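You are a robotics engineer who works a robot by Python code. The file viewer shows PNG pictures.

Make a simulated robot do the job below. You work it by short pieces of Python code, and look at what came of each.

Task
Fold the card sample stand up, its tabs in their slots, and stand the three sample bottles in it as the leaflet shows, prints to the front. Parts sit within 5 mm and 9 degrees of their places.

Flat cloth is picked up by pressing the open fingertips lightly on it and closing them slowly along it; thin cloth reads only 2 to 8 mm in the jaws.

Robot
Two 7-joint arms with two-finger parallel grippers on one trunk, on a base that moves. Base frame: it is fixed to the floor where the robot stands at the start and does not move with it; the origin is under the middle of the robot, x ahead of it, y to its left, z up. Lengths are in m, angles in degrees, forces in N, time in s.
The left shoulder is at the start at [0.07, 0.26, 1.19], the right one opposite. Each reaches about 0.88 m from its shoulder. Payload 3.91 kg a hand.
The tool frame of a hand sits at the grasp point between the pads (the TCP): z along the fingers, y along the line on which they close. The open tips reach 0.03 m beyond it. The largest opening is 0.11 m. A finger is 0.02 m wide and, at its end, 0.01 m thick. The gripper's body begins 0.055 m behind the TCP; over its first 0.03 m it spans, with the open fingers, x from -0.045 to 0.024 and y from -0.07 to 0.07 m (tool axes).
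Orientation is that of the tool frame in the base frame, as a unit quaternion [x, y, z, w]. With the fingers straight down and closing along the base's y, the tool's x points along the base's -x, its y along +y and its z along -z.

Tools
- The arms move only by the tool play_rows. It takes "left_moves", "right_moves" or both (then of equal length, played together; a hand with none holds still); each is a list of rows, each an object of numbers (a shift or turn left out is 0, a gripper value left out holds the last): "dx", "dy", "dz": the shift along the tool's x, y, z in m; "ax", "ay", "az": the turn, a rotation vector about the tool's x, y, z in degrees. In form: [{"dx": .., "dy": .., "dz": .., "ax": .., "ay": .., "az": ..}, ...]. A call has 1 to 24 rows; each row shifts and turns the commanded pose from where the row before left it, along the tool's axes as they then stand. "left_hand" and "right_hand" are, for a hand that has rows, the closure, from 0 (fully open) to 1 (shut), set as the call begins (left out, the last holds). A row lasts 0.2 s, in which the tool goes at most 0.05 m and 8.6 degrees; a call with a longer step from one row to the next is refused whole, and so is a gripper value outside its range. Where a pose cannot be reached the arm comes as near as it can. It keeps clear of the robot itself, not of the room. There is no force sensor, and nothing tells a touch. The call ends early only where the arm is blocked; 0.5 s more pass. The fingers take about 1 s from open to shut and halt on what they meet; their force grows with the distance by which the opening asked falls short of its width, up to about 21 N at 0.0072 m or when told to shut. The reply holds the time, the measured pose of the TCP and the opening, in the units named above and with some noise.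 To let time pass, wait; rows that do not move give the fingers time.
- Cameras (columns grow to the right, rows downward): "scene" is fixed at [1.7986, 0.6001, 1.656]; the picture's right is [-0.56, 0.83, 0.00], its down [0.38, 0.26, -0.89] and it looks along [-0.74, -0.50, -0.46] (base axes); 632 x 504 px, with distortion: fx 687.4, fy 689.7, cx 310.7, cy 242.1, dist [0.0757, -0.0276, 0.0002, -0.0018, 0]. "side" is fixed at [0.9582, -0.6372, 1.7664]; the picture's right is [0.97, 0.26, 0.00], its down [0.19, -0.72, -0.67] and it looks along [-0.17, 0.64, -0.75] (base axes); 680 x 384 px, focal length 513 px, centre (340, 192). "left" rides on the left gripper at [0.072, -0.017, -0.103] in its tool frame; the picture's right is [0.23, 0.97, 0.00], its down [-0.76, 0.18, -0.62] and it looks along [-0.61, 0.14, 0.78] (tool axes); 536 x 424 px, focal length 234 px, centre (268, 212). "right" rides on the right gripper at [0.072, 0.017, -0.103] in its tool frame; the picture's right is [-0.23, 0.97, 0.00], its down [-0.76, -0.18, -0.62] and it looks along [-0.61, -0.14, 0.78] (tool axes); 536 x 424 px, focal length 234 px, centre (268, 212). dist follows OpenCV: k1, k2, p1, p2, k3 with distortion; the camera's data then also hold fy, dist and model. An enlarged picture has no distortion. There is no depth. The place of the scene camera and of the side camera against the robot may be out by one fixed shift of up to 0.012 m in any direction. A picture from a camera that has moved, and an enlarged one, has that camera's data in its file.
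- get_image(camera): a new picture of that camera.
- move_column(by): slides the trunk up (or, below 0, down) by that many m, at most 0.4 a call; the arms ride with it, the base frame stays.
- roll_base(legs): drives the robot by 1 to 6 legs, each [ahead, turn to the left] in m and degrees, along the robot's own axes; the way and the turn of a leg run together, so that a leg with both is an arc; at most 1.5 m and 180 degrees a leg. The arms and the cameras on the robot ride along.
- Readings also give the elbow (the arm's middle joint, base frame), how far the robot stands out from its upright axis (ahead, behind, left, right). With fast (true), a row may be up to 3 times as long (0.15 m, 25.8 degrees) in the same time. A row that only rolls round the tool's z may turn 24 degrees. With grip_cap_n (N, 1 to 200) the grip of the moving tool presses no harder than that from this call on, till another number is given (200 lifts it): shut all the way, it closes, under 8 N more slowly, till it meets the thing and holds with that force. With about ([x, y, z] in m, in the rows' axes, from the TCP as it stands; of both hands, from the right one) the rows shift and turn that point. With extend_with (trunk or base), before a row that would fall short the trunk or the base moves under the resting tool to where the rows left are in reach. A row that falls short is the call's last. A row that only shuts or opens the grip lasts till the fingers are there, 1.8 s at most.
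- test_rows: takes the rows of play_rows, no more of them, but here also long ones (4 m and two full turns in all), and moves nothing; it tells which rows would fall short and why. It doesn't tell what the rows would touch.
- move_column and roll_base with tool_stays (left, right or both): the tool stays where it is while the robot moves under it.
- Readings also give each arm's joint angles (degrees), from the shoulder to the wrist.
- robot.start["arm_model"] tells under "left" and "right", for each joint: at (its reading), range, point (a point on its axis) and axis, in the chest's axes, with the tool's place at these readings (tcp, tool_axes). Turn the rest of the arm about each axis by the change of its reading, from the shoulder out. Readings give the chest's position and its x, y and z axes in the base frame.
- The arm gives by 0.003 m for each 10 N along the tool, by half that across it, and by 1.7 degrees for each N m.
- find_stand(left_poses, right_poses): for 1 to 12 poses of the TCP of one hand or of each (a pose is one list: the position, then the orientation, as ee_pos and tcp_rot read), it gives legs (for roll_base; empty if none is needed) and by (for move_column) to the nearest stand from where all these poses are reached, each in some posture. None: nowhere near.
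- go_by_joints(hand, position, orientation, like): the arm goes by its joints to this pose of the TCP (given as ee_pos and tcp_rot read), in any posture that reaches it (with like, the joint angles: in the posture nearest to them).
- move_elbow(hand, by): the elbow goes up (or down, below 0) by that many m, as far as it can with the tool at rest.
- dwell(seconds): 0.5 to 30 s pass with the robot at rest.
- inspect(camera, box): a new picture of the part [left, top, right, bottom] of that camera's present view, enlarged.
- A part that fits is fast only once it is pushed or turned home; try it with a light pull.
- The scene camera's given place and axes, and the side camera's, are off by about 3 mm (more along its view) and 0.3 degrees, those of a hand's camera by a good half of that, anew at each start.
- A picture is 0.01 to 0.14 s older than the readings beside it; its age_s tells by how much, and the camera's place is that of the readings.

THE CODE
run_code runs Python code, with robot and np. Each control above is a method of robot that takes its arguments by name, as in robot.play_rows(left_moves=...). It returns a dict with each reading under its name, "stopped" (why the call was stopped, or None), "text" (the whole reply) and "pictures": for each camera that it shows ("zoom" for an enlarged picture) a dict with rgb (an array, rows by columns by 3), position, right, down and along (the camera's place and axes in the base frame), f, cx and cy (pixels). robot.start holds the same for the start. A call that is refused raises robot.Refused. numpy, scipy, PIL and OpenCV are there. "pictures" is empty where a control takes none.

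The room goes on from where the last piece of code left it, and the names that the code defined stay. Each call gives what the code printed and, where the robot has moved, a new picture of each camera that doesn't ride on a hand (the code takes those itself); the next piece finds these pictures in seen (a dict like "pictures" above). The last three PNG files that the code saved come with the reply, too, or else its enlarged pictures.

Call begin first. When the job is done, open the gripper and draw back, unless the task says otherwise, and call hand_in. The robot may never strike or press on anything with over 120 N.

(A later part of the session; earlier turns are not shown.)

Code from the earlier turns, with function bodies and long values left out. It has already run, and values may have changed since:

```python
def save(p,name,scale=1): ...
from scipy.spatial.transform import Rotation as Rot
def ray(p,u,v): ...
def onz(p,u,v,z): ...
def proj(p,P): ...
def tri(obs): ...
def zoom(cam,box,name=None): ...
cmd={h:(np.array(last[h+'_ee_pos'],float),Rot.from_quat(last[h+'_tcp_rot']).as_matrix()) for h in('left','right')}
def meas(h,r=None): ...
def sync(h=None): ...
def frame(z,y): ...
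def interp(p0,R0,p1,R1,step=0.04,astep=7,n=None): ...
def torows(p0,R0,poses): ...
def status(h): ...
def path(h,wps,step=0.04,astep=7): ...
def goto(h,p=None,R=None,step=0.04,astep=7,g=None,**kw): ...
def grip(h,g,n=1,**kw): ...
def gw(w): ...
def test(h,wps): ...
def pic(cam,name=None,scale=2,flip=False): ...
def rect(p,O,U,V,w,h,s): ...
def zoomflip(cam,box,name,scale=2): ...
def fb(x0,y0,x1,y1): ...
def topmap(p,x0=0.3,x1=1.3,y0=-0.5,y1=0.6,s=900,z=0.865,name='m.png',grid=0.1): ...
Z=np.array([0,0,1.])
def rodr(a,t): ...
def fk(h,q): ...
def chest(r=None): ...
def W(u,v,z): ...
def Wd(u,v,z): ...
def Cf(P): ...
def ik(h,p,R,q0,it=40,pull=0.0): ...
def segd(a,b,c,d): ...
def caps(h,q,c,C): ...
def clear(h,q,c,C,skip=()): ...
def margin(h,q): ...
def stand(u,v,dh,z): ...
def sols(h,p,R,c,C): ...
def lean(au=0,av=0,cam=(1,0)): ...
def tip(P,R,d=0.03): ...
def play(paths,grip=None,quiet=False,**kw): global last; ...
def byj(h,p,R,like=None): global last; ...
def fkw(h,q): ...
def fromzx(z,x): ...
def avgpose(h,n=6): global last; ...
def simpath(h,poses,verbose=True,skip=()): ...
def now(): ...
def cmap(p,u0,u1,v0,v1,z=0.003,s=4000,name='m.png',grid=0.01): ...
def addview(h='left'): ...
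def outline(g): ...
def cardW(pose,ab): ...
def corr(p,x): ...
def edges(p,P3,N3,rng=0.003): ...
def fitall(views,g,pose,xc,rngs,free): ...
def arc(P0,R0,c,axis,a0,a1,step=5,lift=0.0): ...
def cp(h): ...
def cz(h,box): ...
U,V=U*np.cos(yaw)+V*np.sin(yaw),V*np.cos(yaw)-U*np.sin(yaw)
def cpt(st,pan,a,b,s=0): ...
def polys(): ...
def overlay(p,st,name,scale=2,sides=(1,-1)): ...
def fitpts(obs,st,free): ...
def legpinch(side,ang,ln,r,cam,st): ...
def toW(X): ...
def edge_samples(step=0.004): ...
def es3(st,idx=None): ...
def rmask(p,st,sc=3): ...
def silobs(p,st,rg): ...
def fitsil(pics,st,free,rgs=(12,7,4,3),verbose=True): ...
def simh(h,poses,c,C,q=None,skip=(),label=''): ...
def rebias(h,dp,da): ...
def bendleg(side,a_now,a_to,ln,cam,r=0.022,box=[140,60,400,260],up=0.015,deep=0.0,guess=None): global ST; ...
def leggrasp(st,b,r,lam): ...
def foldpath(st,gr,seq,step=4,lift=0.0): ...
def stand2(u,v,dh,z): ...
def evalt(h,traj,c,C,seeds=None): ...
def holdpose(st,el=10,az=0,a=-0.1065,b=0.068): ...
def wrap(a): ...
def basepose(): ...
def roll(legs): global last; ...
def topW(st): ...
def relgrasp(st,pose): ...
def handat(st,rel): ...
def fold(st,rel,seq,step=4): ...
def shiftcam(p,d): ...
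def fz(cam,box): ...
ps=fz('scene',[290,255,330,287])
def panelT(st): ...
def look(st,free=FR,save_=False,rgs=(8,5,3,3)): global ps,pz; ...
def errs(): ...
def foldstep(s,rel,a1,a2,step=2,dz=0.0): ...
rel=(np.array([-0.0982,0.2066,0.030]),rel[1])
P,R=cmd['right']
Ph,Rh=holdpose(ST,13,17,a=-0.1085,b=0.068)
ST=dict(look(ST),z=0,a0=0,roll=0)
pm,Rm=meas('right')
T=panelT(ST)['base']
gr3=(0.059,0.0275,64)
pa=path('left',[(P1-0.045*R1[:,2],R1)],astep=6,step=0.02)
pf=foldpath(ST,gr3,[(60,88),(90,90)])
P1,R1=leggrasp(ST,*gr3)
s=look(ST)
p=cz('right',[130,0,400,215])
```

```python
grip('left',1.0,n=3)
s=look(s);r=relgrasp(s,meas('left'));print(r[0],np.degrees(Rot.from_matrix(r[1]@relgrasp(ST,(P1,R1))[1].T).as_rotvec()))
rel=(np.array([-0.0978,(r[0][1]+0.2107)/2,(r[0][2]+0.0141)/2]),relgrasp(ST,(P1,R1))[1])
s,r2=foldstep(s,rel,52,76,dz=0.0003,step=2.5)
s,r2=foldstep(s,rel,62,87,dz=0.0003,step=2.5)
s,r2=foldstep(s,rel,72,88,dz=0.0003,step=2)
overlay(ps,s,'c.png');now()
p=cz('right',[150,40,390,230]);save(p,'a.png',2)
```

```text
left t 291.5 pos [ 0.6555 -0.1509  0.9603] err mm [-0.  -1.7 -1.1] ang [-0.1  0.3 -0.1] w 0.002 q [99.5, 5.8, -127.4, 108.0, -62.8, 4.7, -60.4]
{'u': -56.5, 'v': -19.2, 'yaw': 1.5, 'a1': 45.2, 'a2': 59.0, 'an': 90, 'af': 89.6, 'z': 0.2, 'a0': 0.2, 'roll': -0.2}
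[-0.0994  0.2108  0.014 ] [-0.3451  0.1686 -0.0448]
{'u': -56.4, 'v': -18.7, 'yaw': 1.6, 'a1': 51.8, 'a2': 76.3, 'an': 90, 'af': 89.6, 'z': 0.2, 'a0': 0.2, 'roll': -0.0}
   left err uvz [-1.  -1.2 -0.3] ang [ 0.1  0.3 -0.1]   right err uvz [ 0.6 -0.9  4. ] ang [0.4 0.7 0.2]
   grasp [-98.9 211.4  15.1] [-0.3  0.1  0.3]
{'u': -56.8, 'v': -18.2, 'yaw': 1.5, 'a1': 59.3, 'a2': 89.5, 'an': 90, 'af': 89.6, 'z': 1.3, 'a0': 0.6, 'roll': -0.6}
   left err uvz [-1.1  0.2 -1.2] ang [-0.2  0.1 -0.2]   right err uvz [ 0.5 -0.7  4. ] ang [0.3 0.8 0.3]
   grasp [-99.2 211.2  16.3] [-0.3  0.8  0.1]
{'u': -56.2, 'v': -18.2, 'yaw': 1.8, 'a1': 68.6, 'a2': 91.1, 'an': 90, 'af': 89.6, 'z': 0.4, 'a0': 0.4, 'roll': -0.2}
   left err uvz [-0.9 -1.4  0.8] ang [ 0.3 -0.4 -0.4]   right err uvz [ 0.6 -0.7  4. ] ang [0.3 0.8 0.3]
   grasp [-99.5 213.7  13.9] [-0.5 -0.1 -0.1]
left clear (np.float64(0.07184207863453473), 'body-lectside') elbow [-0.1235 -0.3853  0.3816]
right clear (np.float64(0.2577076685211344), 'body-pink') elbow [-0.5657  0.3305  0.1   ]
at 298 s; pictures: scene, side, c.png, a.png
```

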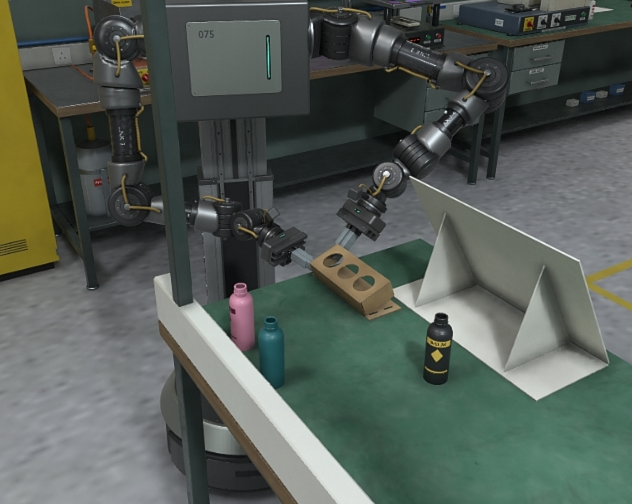

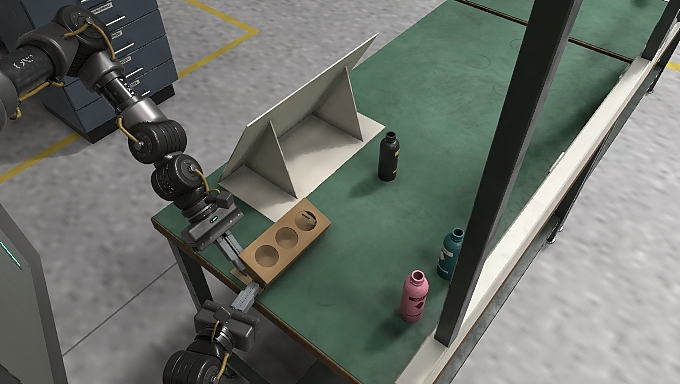

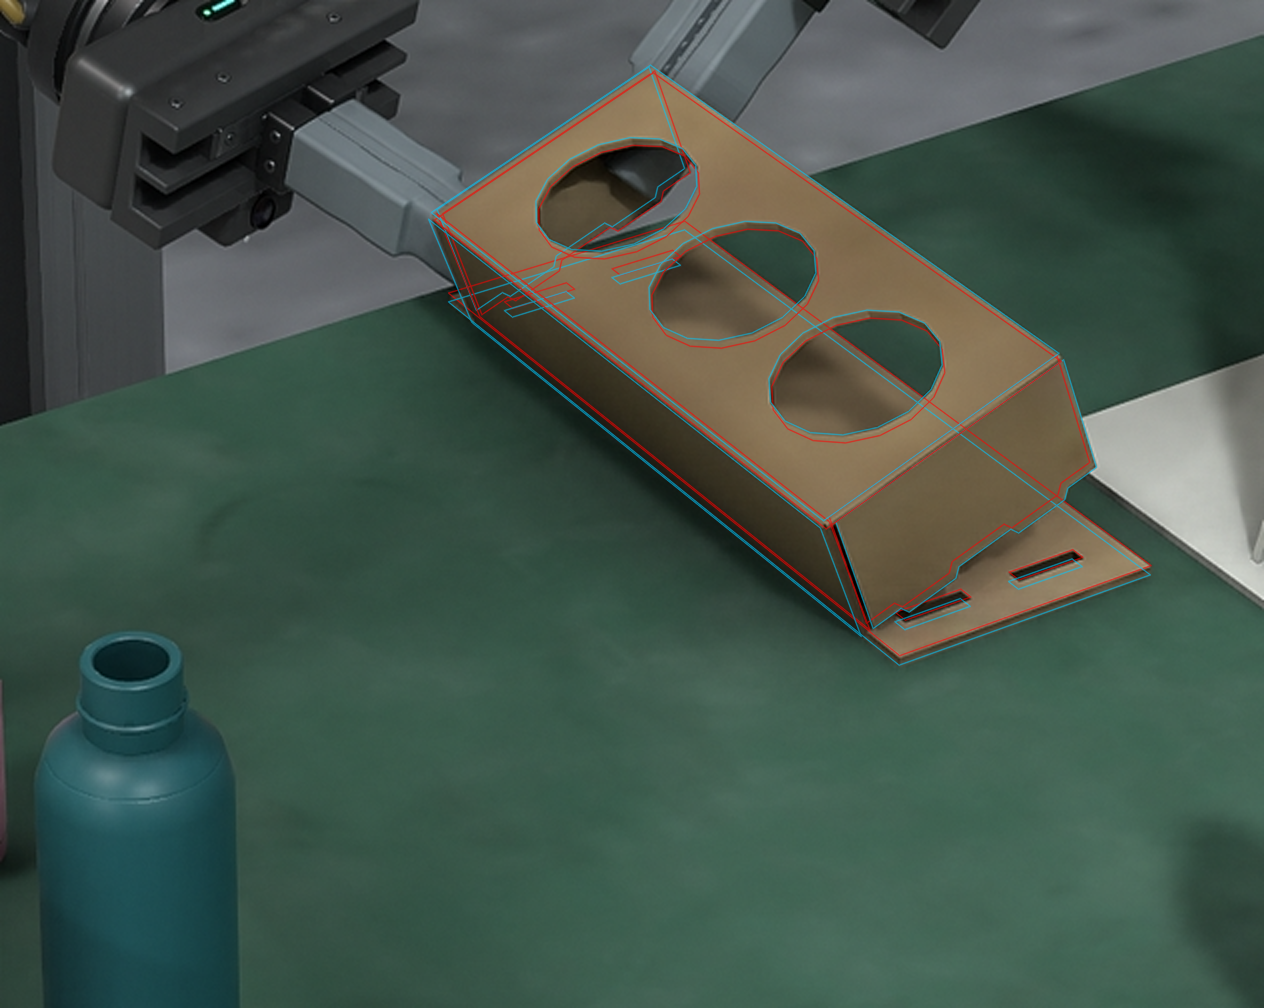

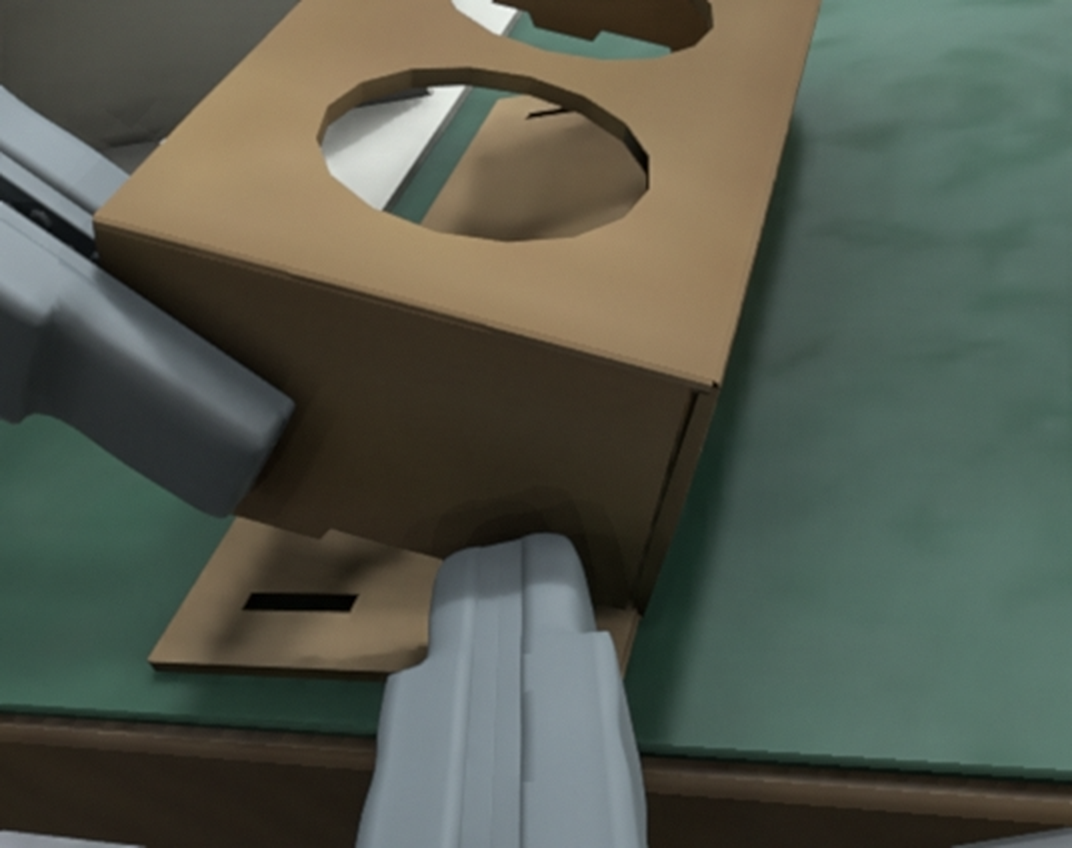

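```python
rel=(np.array([-0.0986,0.2132,0.0142]),rel[1])
s,r2=foldstep(s,rel,76,89.5,dz=0.0003,step=1.5)
s,r2=foldstep(s,rel,82,89.5,dz=0.0003,step=1.5)
zz=fz('scene',[358,292,404,328]);save(zz,'b.png',2)
p=cz('right',[170,110,330,230]);save(p,'a.png',2)
```

```text
{'u': -56.6, 'v': -18.3, 'yaw': 1.6, 'a1': 76.5, 'a2': 88.9, 'an': 90, 'af': 89.6, 'z': 1.0, 'a0': 0.3, 'roll': -0.2}
   left err uvz [-0.3  0.9  0.2] ang [-0.2 -0.4 -0. ]   right err uvz [ 0.6 -0.7  4. ] ang [0.3 0.7 0.2]
   grasp [-98.7 211.9  14.8] [ 0.1 -0.1 -0.3]
{'u': -56.9, 'v': -18.7, 'yaw': 1.3, 'a1': 82.2, 'a2': 89.4, 'an': 90, 'af': 89.6, 'z': 1.2, 'a0': 0.3, 'roll': -0.0}
   left err uvz [ 0.9  0.2 -0.1] ang [-0.2 -0.2 -0. ]   right err uvz [ 0.7 -0.6  4. ] ang [0.3 0.6 0.3]
   grasp [-97.4 212.6  15. ] [-0.  -0.1 -0.3]
at 300 s; pictures: scene, side, b.png, a.png
```

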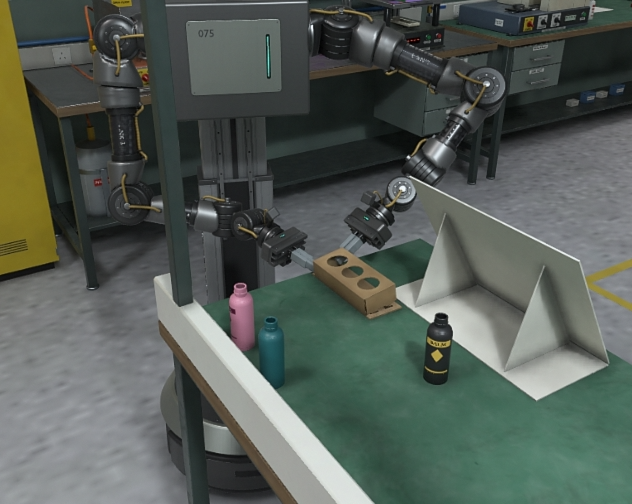

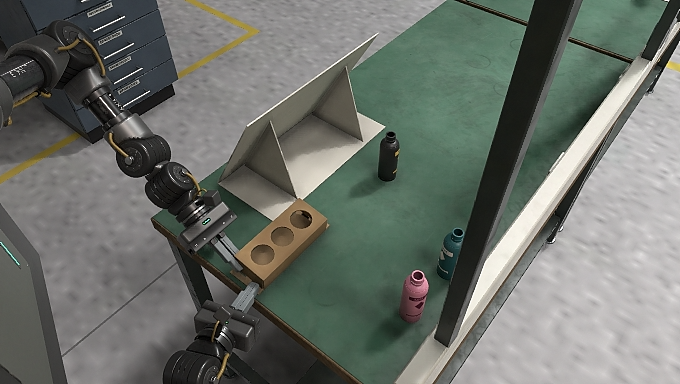

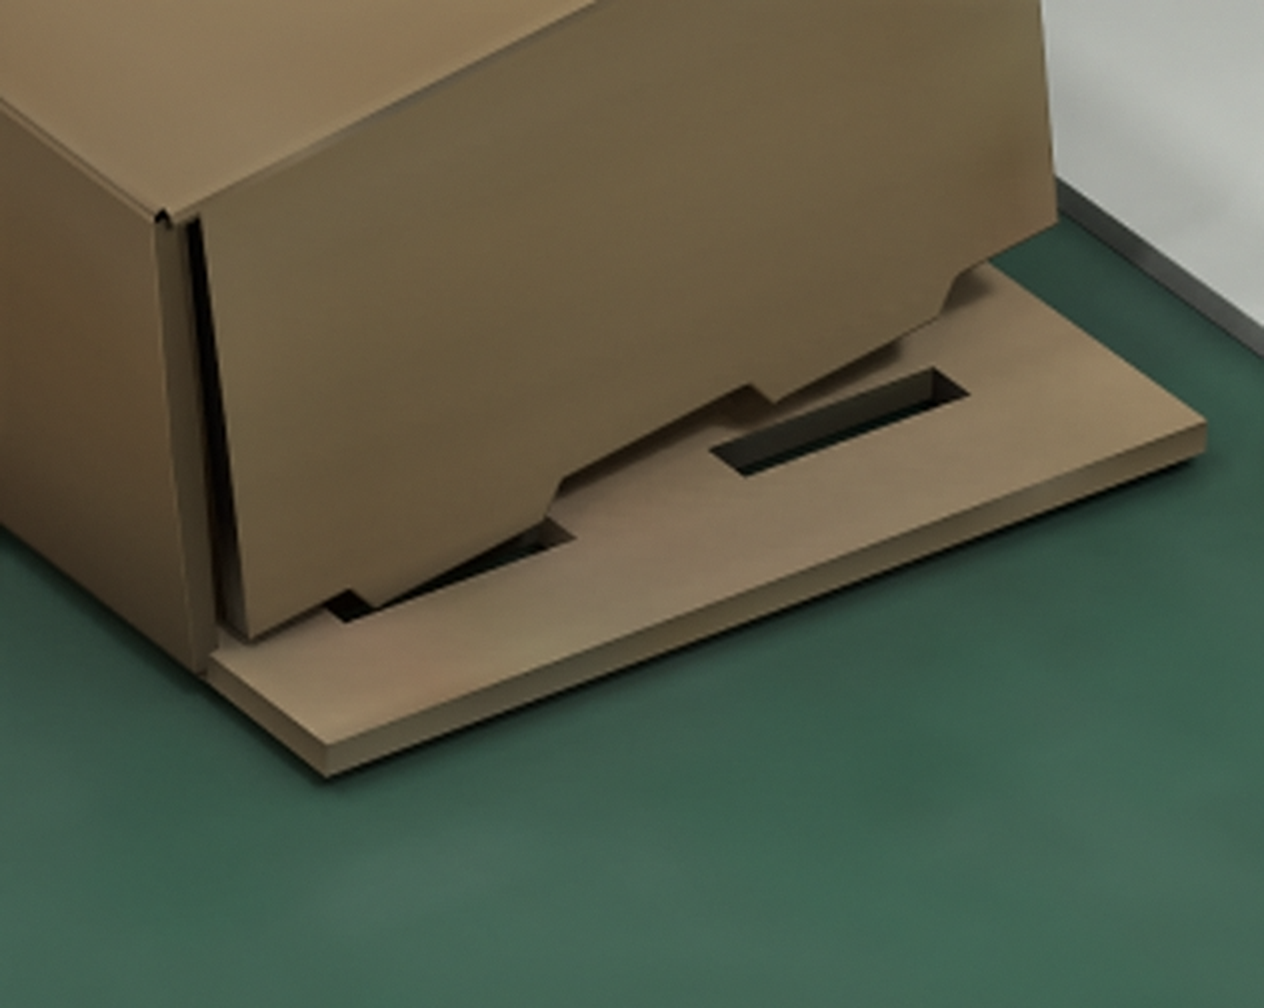

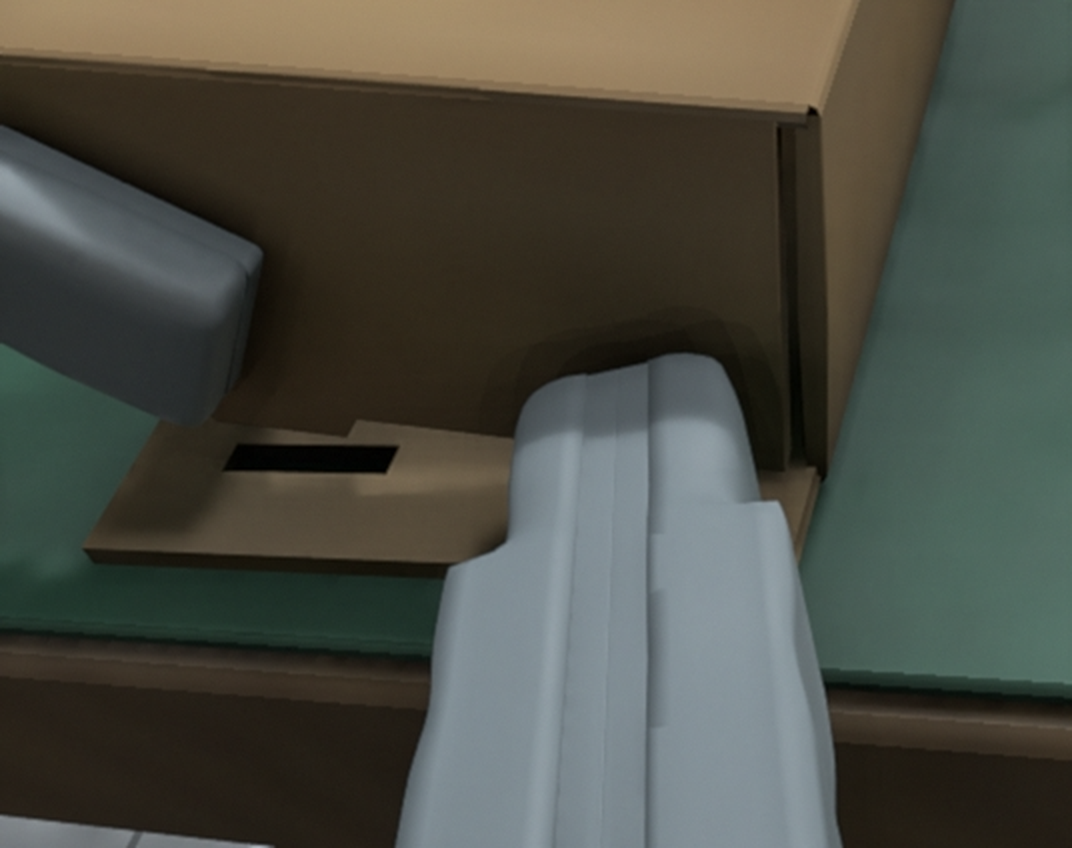

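```python
rel=(np.array([-0.0982,0.2127,0.0146]),rel[1])
s,r2=foldstep(s,rel,86,89.8,dz=0.0003,step=1)
zz=fz('scene',[358,292,404,328]);save(zz,'c.png',1)
s,r2=foldstep(s,rel,90,90,dz=0.0,step=1)
zz=fz('scene',[358,292,404,328]);save(zz,'b.png',2)
p=cz('right',[170,110,330,230]);save(p,'a.png',2)
```

```text
{'u': -57.2, 'v': -19.0, 'yaw': 1.2, 'a1': 85.9, 'a2': 90.2, 'an': 90, 'af': 89.6, 'z': 1.2, 'a0': 0.3, 'roll': -0.3}
   left err uvz [ 0.2 -0.  -0.4] ang [-0.2 -0.1 -0.2]   right err uvz [ 0.6 -0.6  3.9] ang [0.3 0.6 0.3]
   grasp [-98.  212.6  15.4] [-0.4  0.2 -0.4]
{'u': -57.6, 'v': -19.5, 'yaw': 0.9, 'a1': 89.9, 'a2': 90.0, 'an': 90, 'af': 89.6, 'z': 1.5, 'a0': 0.2, 'roll': -0.3}
   left err uvz [-0.3 -0.4  0.7] ang [-0.   0.1  0.1]   right err uvz [ 0.5 -0.7  4. ] ang [0.3 0.6 0.4]
   grasp [-98.2 213.1  15.5] [-0.1  0.3 -0.2]
at 303 s; pictures: scene, side, c.png, b.png, a.png
```

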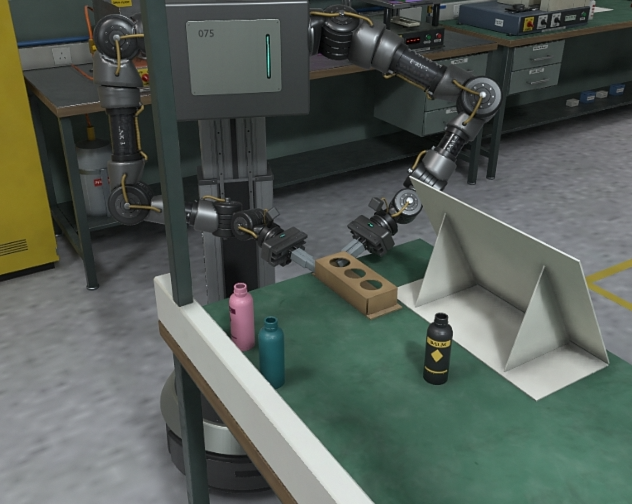

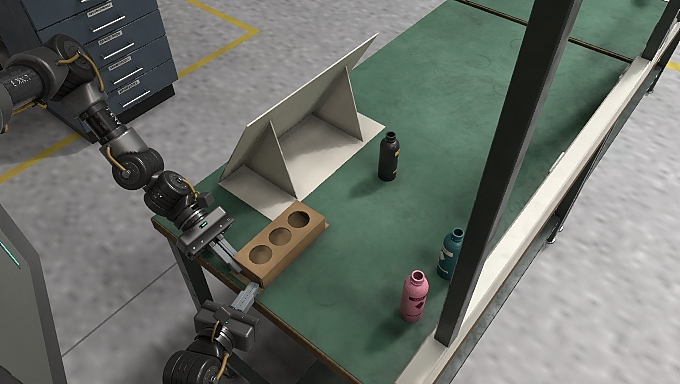

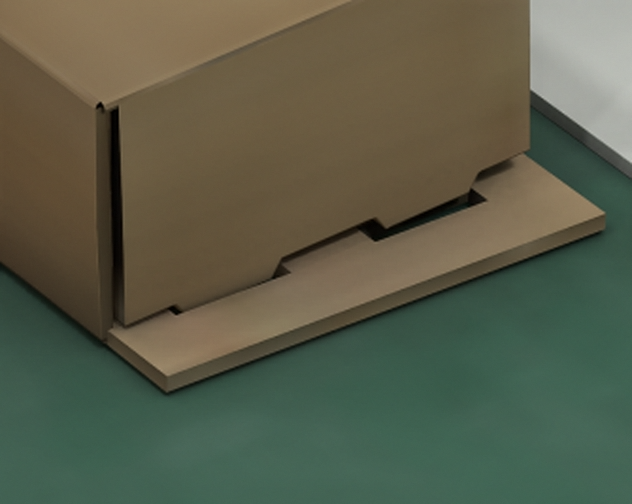

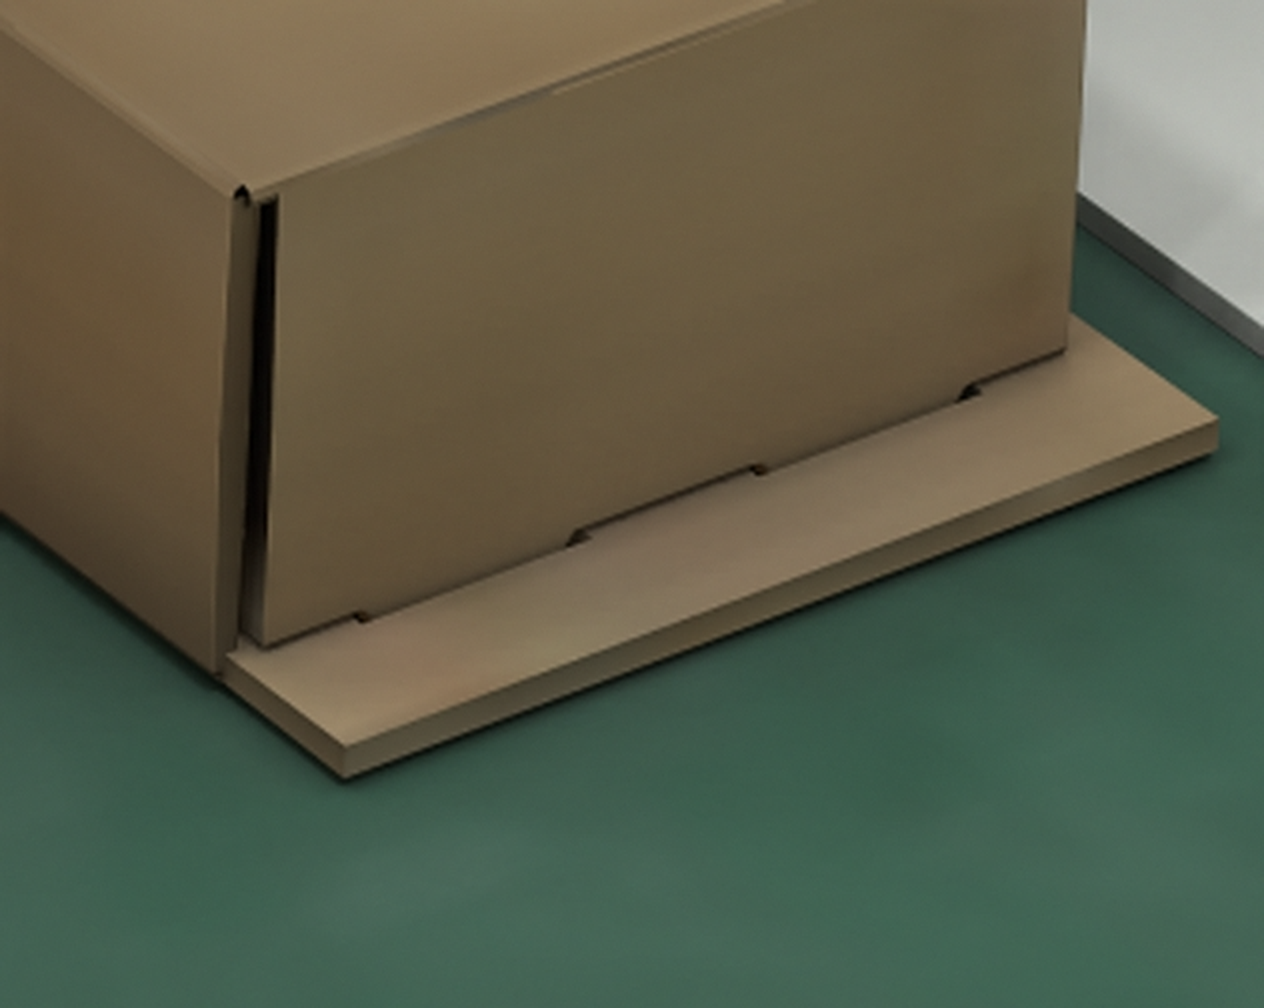

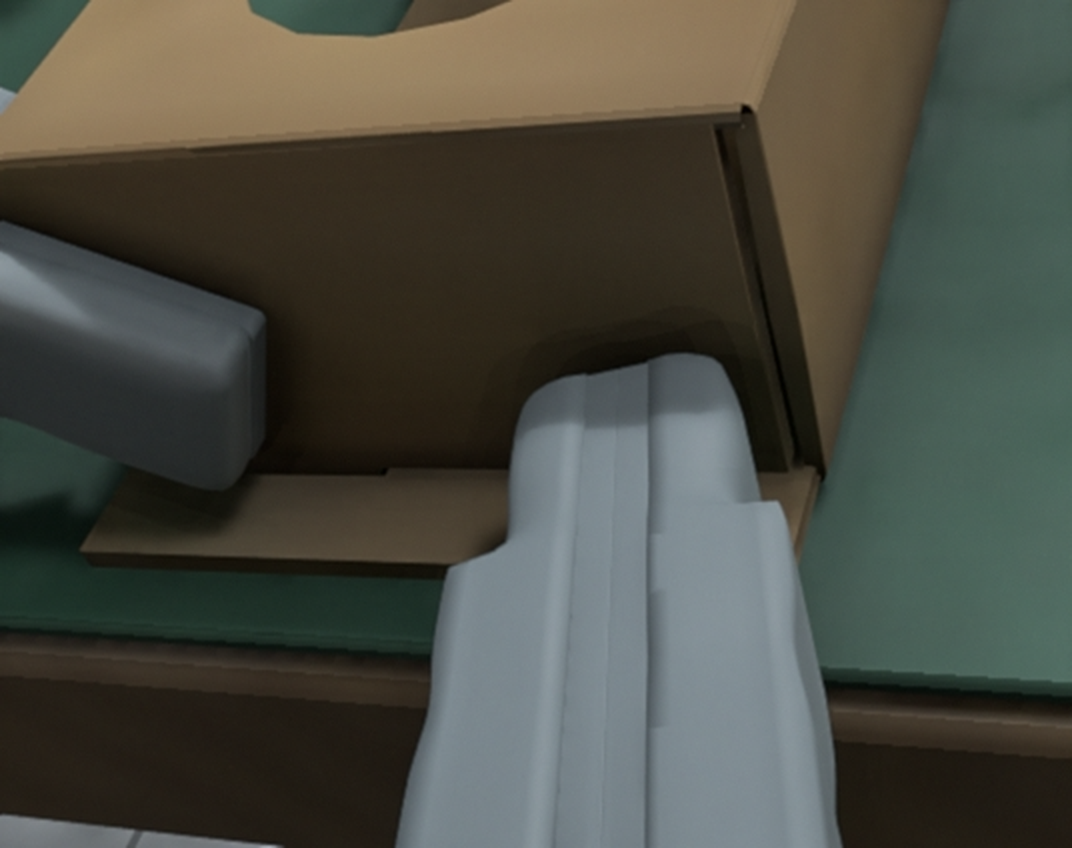

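```python
P,R=cmd['left'];Pc=P.copy()
play({'left':interp(P,R,P-0.0022*Z,R,n=3)+[(P-0.0022*Z,R)]*3});s=look(s);errs()
zz=fz('scene',[358,292,404,328]);save(zz,'c.png',1)
goto('left',Pc-0.0005*Z)
grip('left',gw(0.012),n=4)
last=robot.dwell(seconds=1)
s=look(s);errs()
zz=fz('scene',[358,292,404,328]);save(zz,'b.png',2)
p=cz('right',[150,90,350,240]);save(p,'a.png',2)
```

```text
left t 303.9 pos [ 0.5814 -0.1185  0.8794] err mm [-0.6 -0.2  2.5] ang [-0.2 -0.3 -0.1] w 0.002 q [55.6, 58.3, -119.1, 107.3, 16.5, 9.5, -132.3]
{'u': -57.6, 'v': -19.5, 'yaw': 0.8, 'a1': 90.4, 'a2': 90.0, 'an': 90, 'af': 89.6, 'z': 1.4, 'a0': 0.2, 'roll': -0.4}
   left err uvz [-0.4 -0.4  2.5] ang [-0.3 -0.1 -0.1]   right err uvz [ 0.3 -0.7  4. ] ang [0.3 0.6 0.2]
left t 304.3 pos [ 0.5814 -0.1185  0.8794] err mm [-0.6 -0.2  0.8] ang [-0.2 -0.3 -0.1] w 0.002 q [55.6, 58.3, -119.1, 107.3, 16.5, 9.5, -132.3]
left t 305.5 pos [ 0.5811 -0.1178  0.8778] err mm [-0.9  0.5 -0.8] ang [-0.1 -0.3  0. ] w 0.0124 q [55.4, 58.2, -119.1, 107.2, 16.7, 9.5, -132.4]
{'u': -57.6, 'v': -19.5, 'yaw': 0.9, 'a1': 90.4, 'a2': 89.9, 'an': 90, 'af': 89.6, 'z': 1.4, 'a0': 0.2, 'roll': -0.4}
   left err uvz [ 0.2 -1.  -0.8] ang [-0.3  0.   0. ]   right err uvz [ 0.6 -0.8  4. ] ang [0.3 0.8 0.1]
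at 307 s; pictures: scene, side, c.png, b.png, a.png
```

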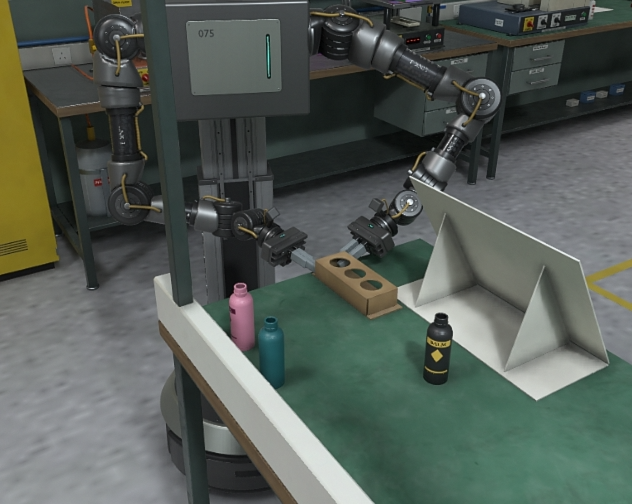

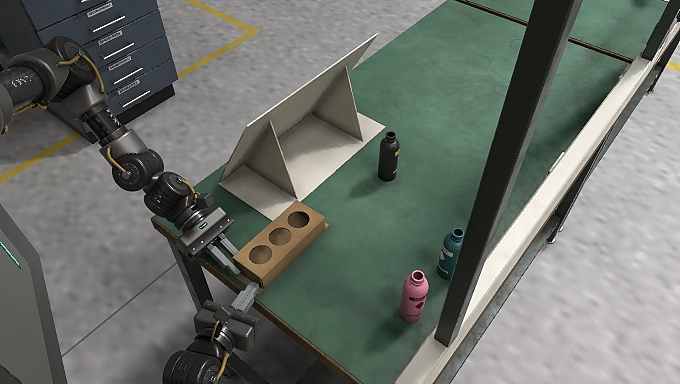

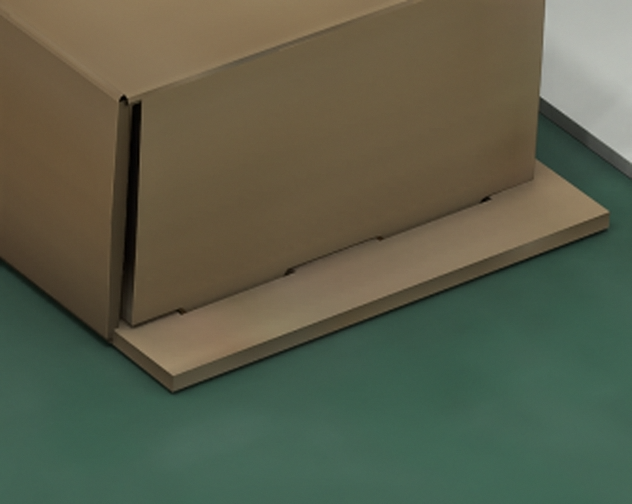

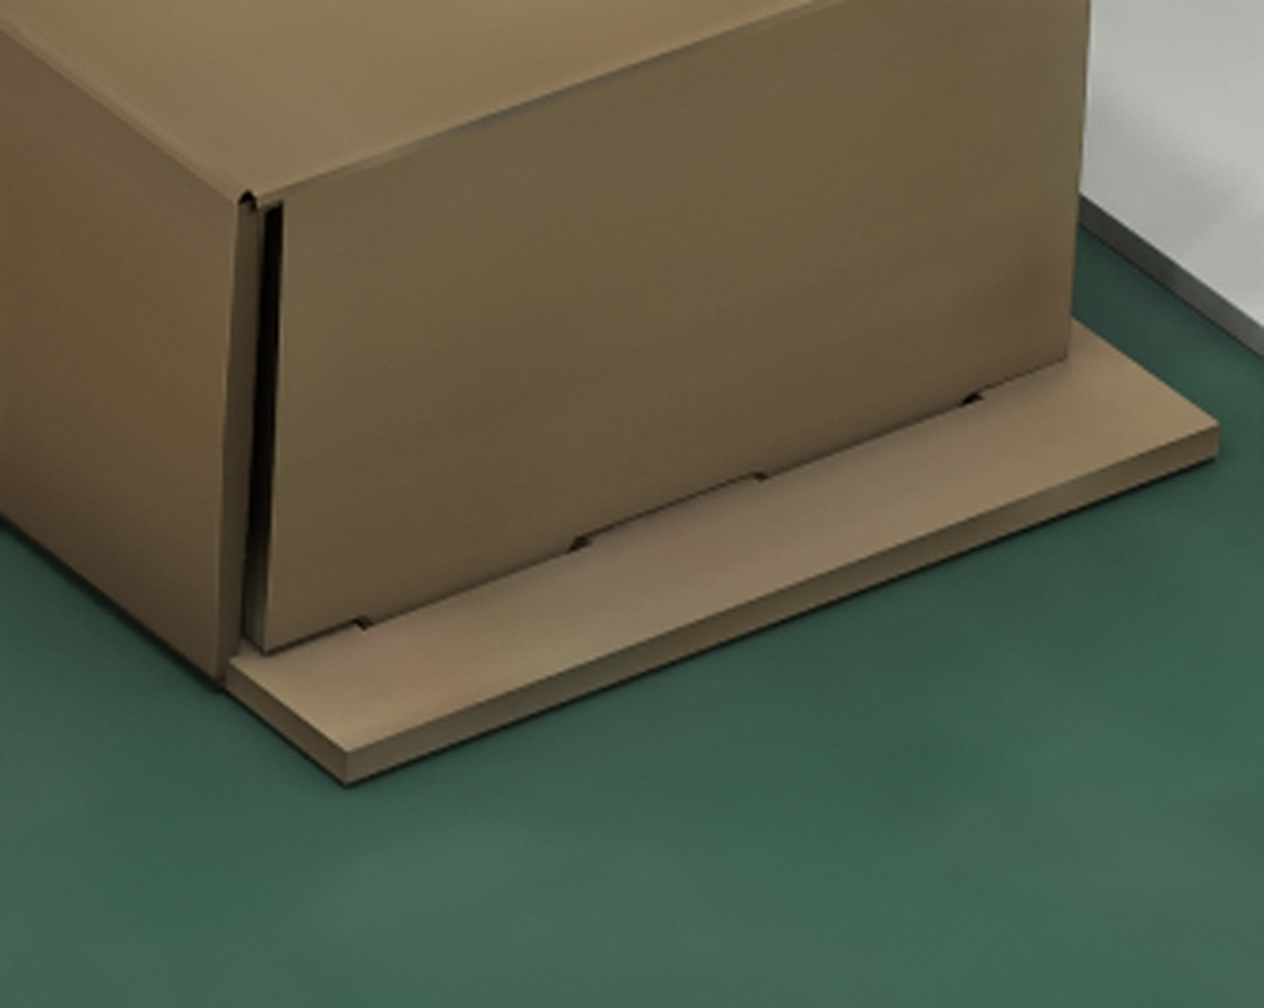

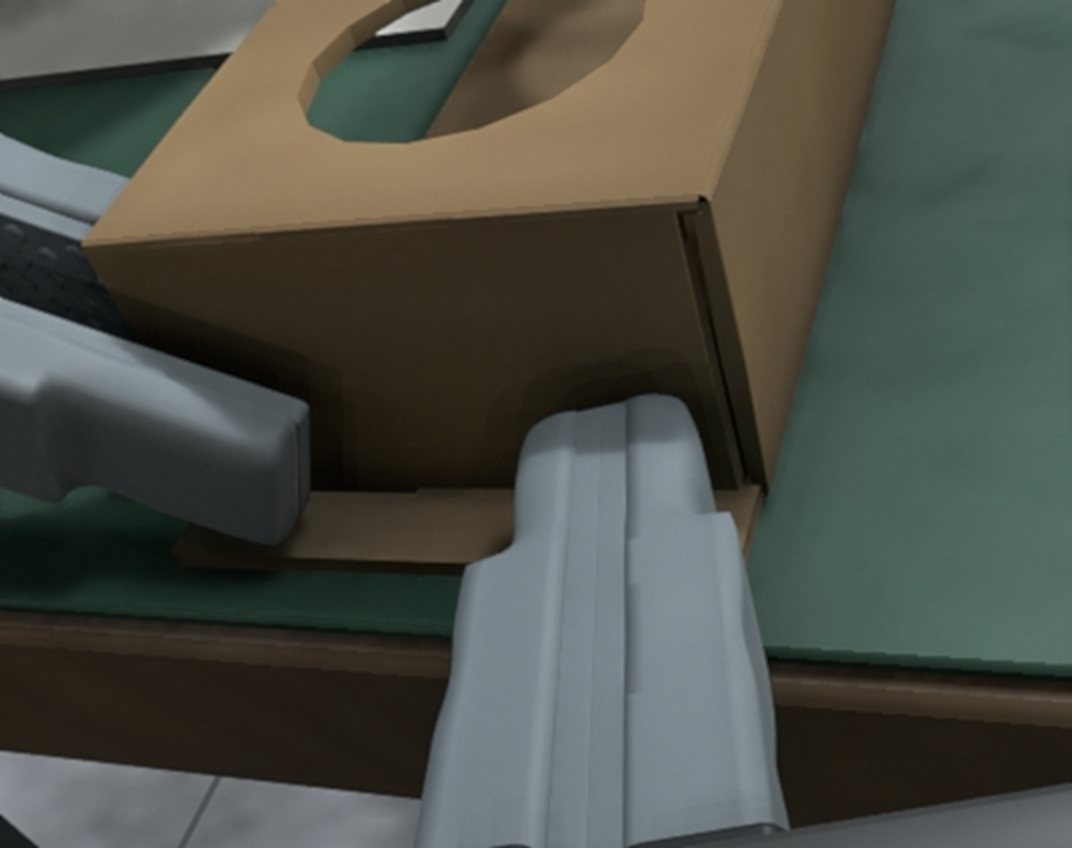

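```python
P,R=cmd['right']
play({'right':path('right',[(P+0.012*Z-0.003*U,None),(P+0.02*Z-0.02*U,None)],step=0.005)+[]})
Pm,Rm=holdpose(ST,28,35,a=-0.16,b=0.12)
pa=path('right',[(Pm+0.05*Z,Rm)]);simpath('right',pa);play({'right':pa})
s=look(s)
grip('left',1.0,n=3)
P,R=cmd['left'];goto('left',P+0.006*Z,step=0.002)
s=look(dict(s,z=0.006),rgs=(12,8,5,3));overlay(ps,s,'c.png')
zz=fz('scene',[358,288,404,324]);save(zz,'b.png',2)
p=cz('right',[110,20,330,200]);save(p,'a.png',2)
```

```text
right t 308.3 pos [ 0.6325 -0.2029  0.8858] err mm [-0.7 -0.7  1. ] ang [-0.1  0.   0.2] w 0.0 q [11.6, 8.3, -84.2, 97.0, 41.9, -21.6, -170.5]
sim right ok True margin 3 clear (np.float64(0.227), 'body-post', 3) qend [  31.   25.  -88.  118.   11.  -44. -145.]
right t 309.6 pos [ 0.6715 -0.2446  0.9274] err mm [-0.7 -0.   1.2] ang [ 0.1 -0.3 -0.1] w 0.0 q [27.4, 24.3, -83.0, 118.1, 8.3, -44.3, -147.3]
{'u': -57.6, 'v': -19.6, 'yaw': 0.9, 'a1': 90.4, 'a2': 90.0, 'an': 90, 'af': 89.6, 'z': 1.2, 'a0': 0.2, 'roll': -0.5}
left t 310.5 pos [ 0.5814 -0.1181  0.8773] err mm [-0.6  0.2 -1.3] ang [-0.3 -0.2  0. ] w 0.0024 q [55.3, 58.1, -119.1, 107.2, 16.8, 9.5, -132.4]
left t 311.3 pos [ 0.5814 -0.1189  0.8832] err mm [-0.6 -0.6 -1.4] ang [-0.2 -0.3  0.1] w 0.0024 q [56.0, 58.6, -119.0, 108.1, 16.1, 9.0, -132.3]
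{'u': -57.6, 'v': -19.8, 'yaw': 0.9, 'a1': 90.1, 'a2': 89.8, 'an': 90, 'af': 89.6, 'z': 6.0, 'a0': 0.0, 'roll': -0.4}
at 311 s; pictures: scene, side, c.png, b.png, a.png
```

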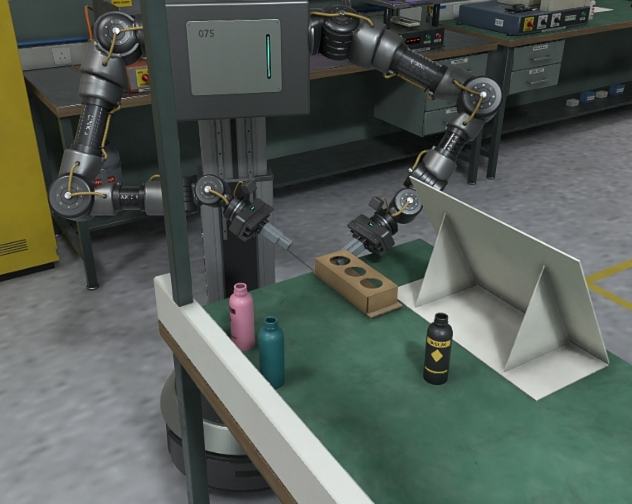

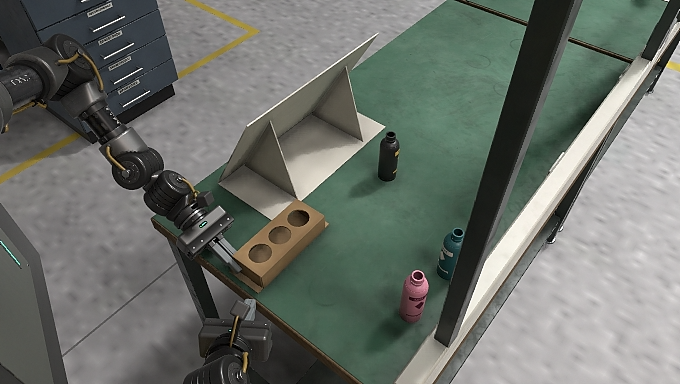

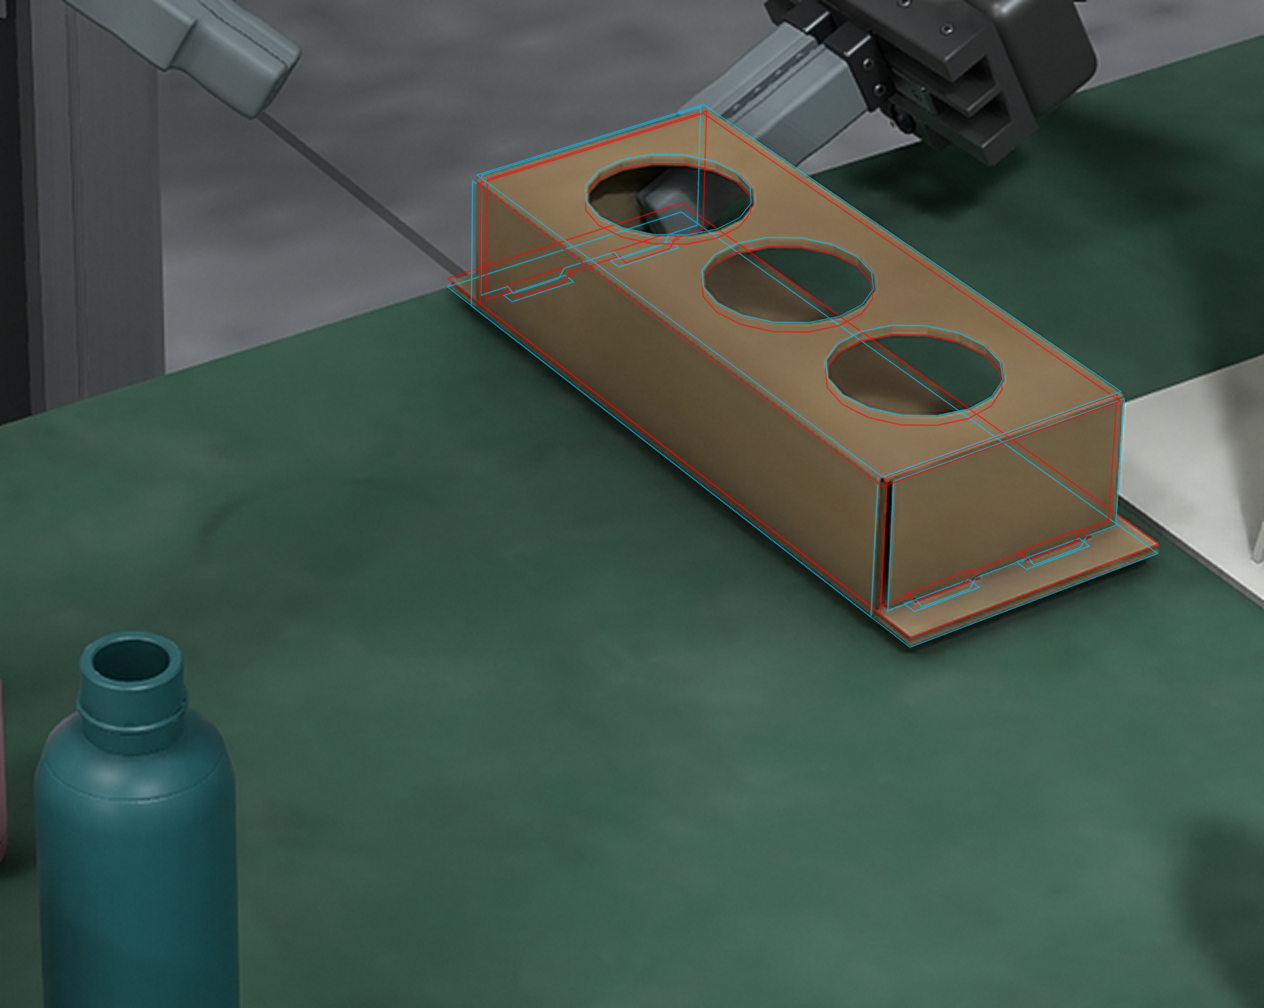

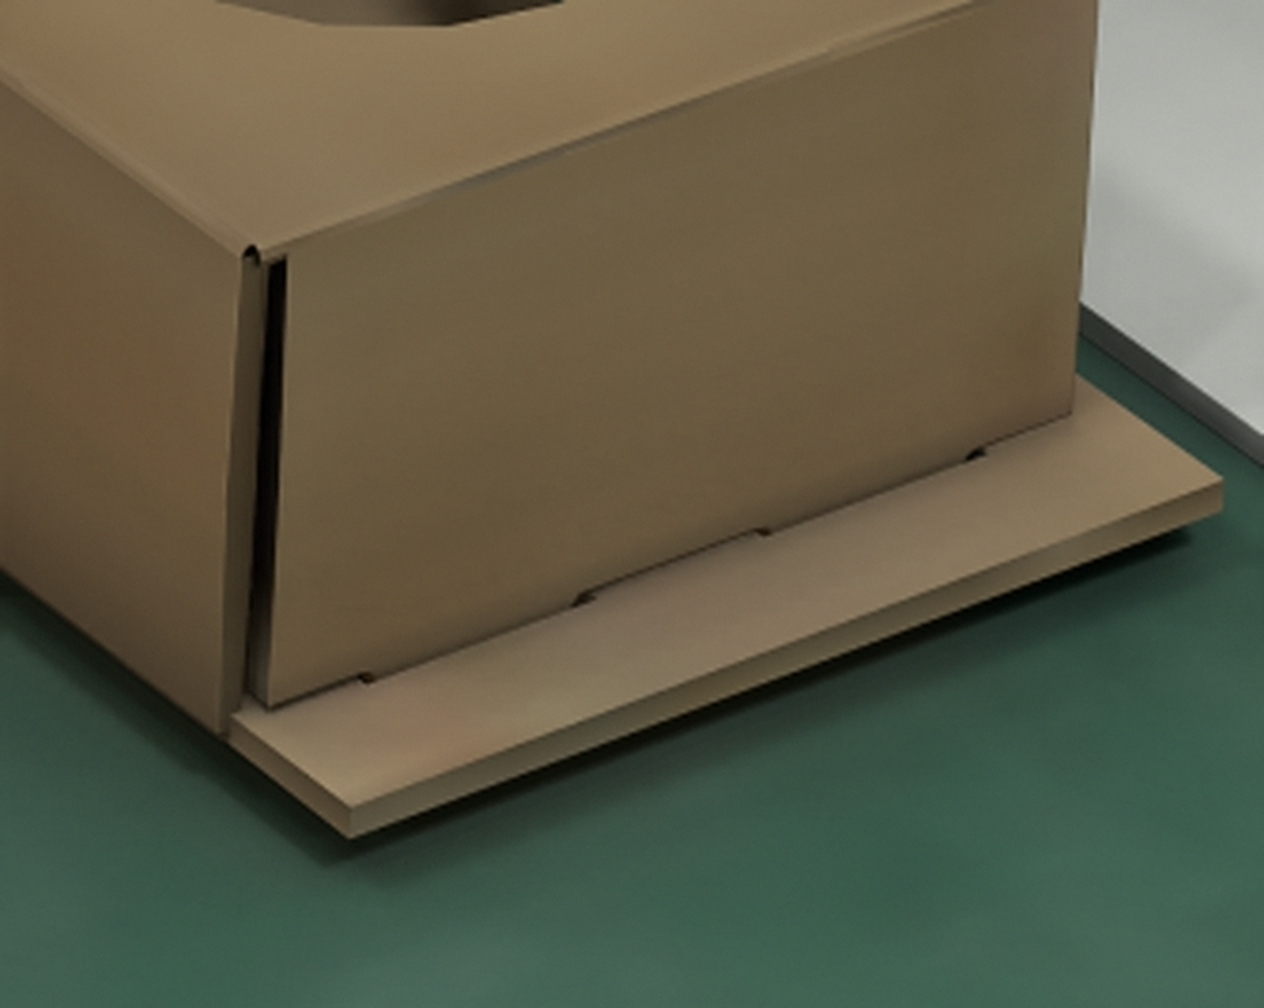

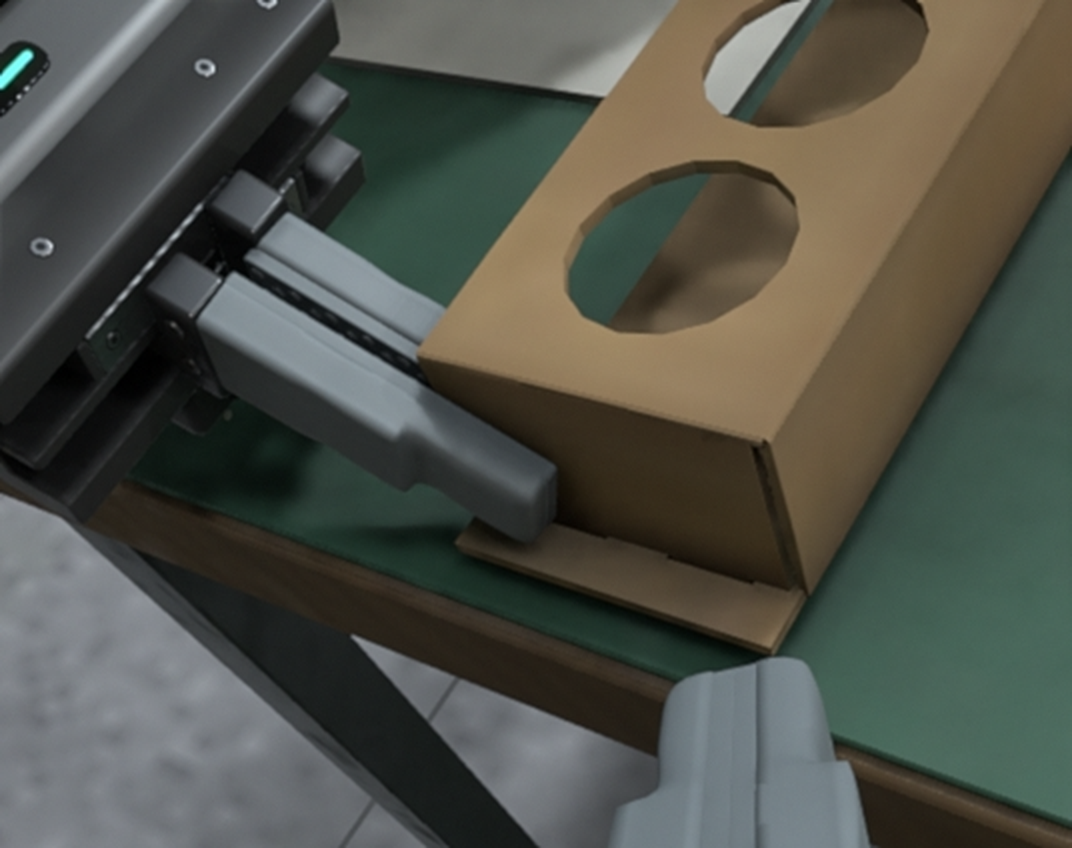

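```python
P,R=cmd['left'];D=0.036*U+0.044*V
w=[(P+0.044*V,R),(P+D,R),(P+D-0.0052*Z,R)]
pa=path('left',w,step=0.006)
back=P+D-0.005*Z-0.04*R[:,2]
ok,wv=simpath('left',pa+interp(*pa[-1],back,R,step=0.01));assert ok and wv[0]>0.02
assert play({'left':pa});now()
grip('left',gw(0.016),n=4)
goto('left',cmd['left'][0]-0.04*R[:,2]-0.001*Z,step=0.008);now()
SB=[262,245,412,360];DB=[235,190,385,310]
s=look(dict(s,u=s['u']+0.036,v=s['v']+0.044,z=0.001,roll=0),rgs=(12,8,5,3));overlay(ps,s,'c.png');
```

```text
sim left ok True margin 30 clear (np.float64(0.043), 'body-lectside', 19) qend [  49.   60.  -99.  105.    2.   12. -132.]
left t 314.6 pos [ 0.636  -0.1007  0.8777] err mm [-0.3  1.  -1.7] ang [ 0.  -0.   0.1] w 0.0024 q [58.3, 51.9, -117.2, 101.2, 14.2, 9.1, -127.0]
left clear (np.float64(0.04337195255152493), 'wrist-lectside') elbow [-0.1397 -0.3736  0.3247]
right clear (np.float64(0.2267762386704564), 'body-post') elbow [-0.5395  0.4649  0.1548]
left t 316.0 pos [ 0.6373 -0.1013  0.8771] err mm [ 1.   0.4 -2.3] ang [ 0.  -0.   0.1] w 0.0166 q [58.2, 51.8, -117.1, 101.2, 14.3, 8.9, -127.1]
left t 317.4 pos [ 0.6029 -0.0869  0.8946] err mm [-0.4  0.5 -1.3] ang [0.1 0.1 0.1] w 0.0166 q [59.6, 57.7, -117.7, 104.4, 13.0, 11.6, -128.3]
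left clear (np.float64(0.04318029560862979), 'body-lectside') elbow [-0.1517 -0.4052  0.3438]
right clear (np.float64(0.22697369070781445), 'body-post') elbow [-0.5395  0.4649  0.1548]
{'u': -21.3, 'v': 23.5, 'yaw': 1.2, 'a1': 90.2, 'a2': 90.0, 'an': 90, 'af': 89.6, 'z': 0.4, 'a0': 0.2, 'roll': -0.2}
at 317 s; pictures: scene, side, c.png
```

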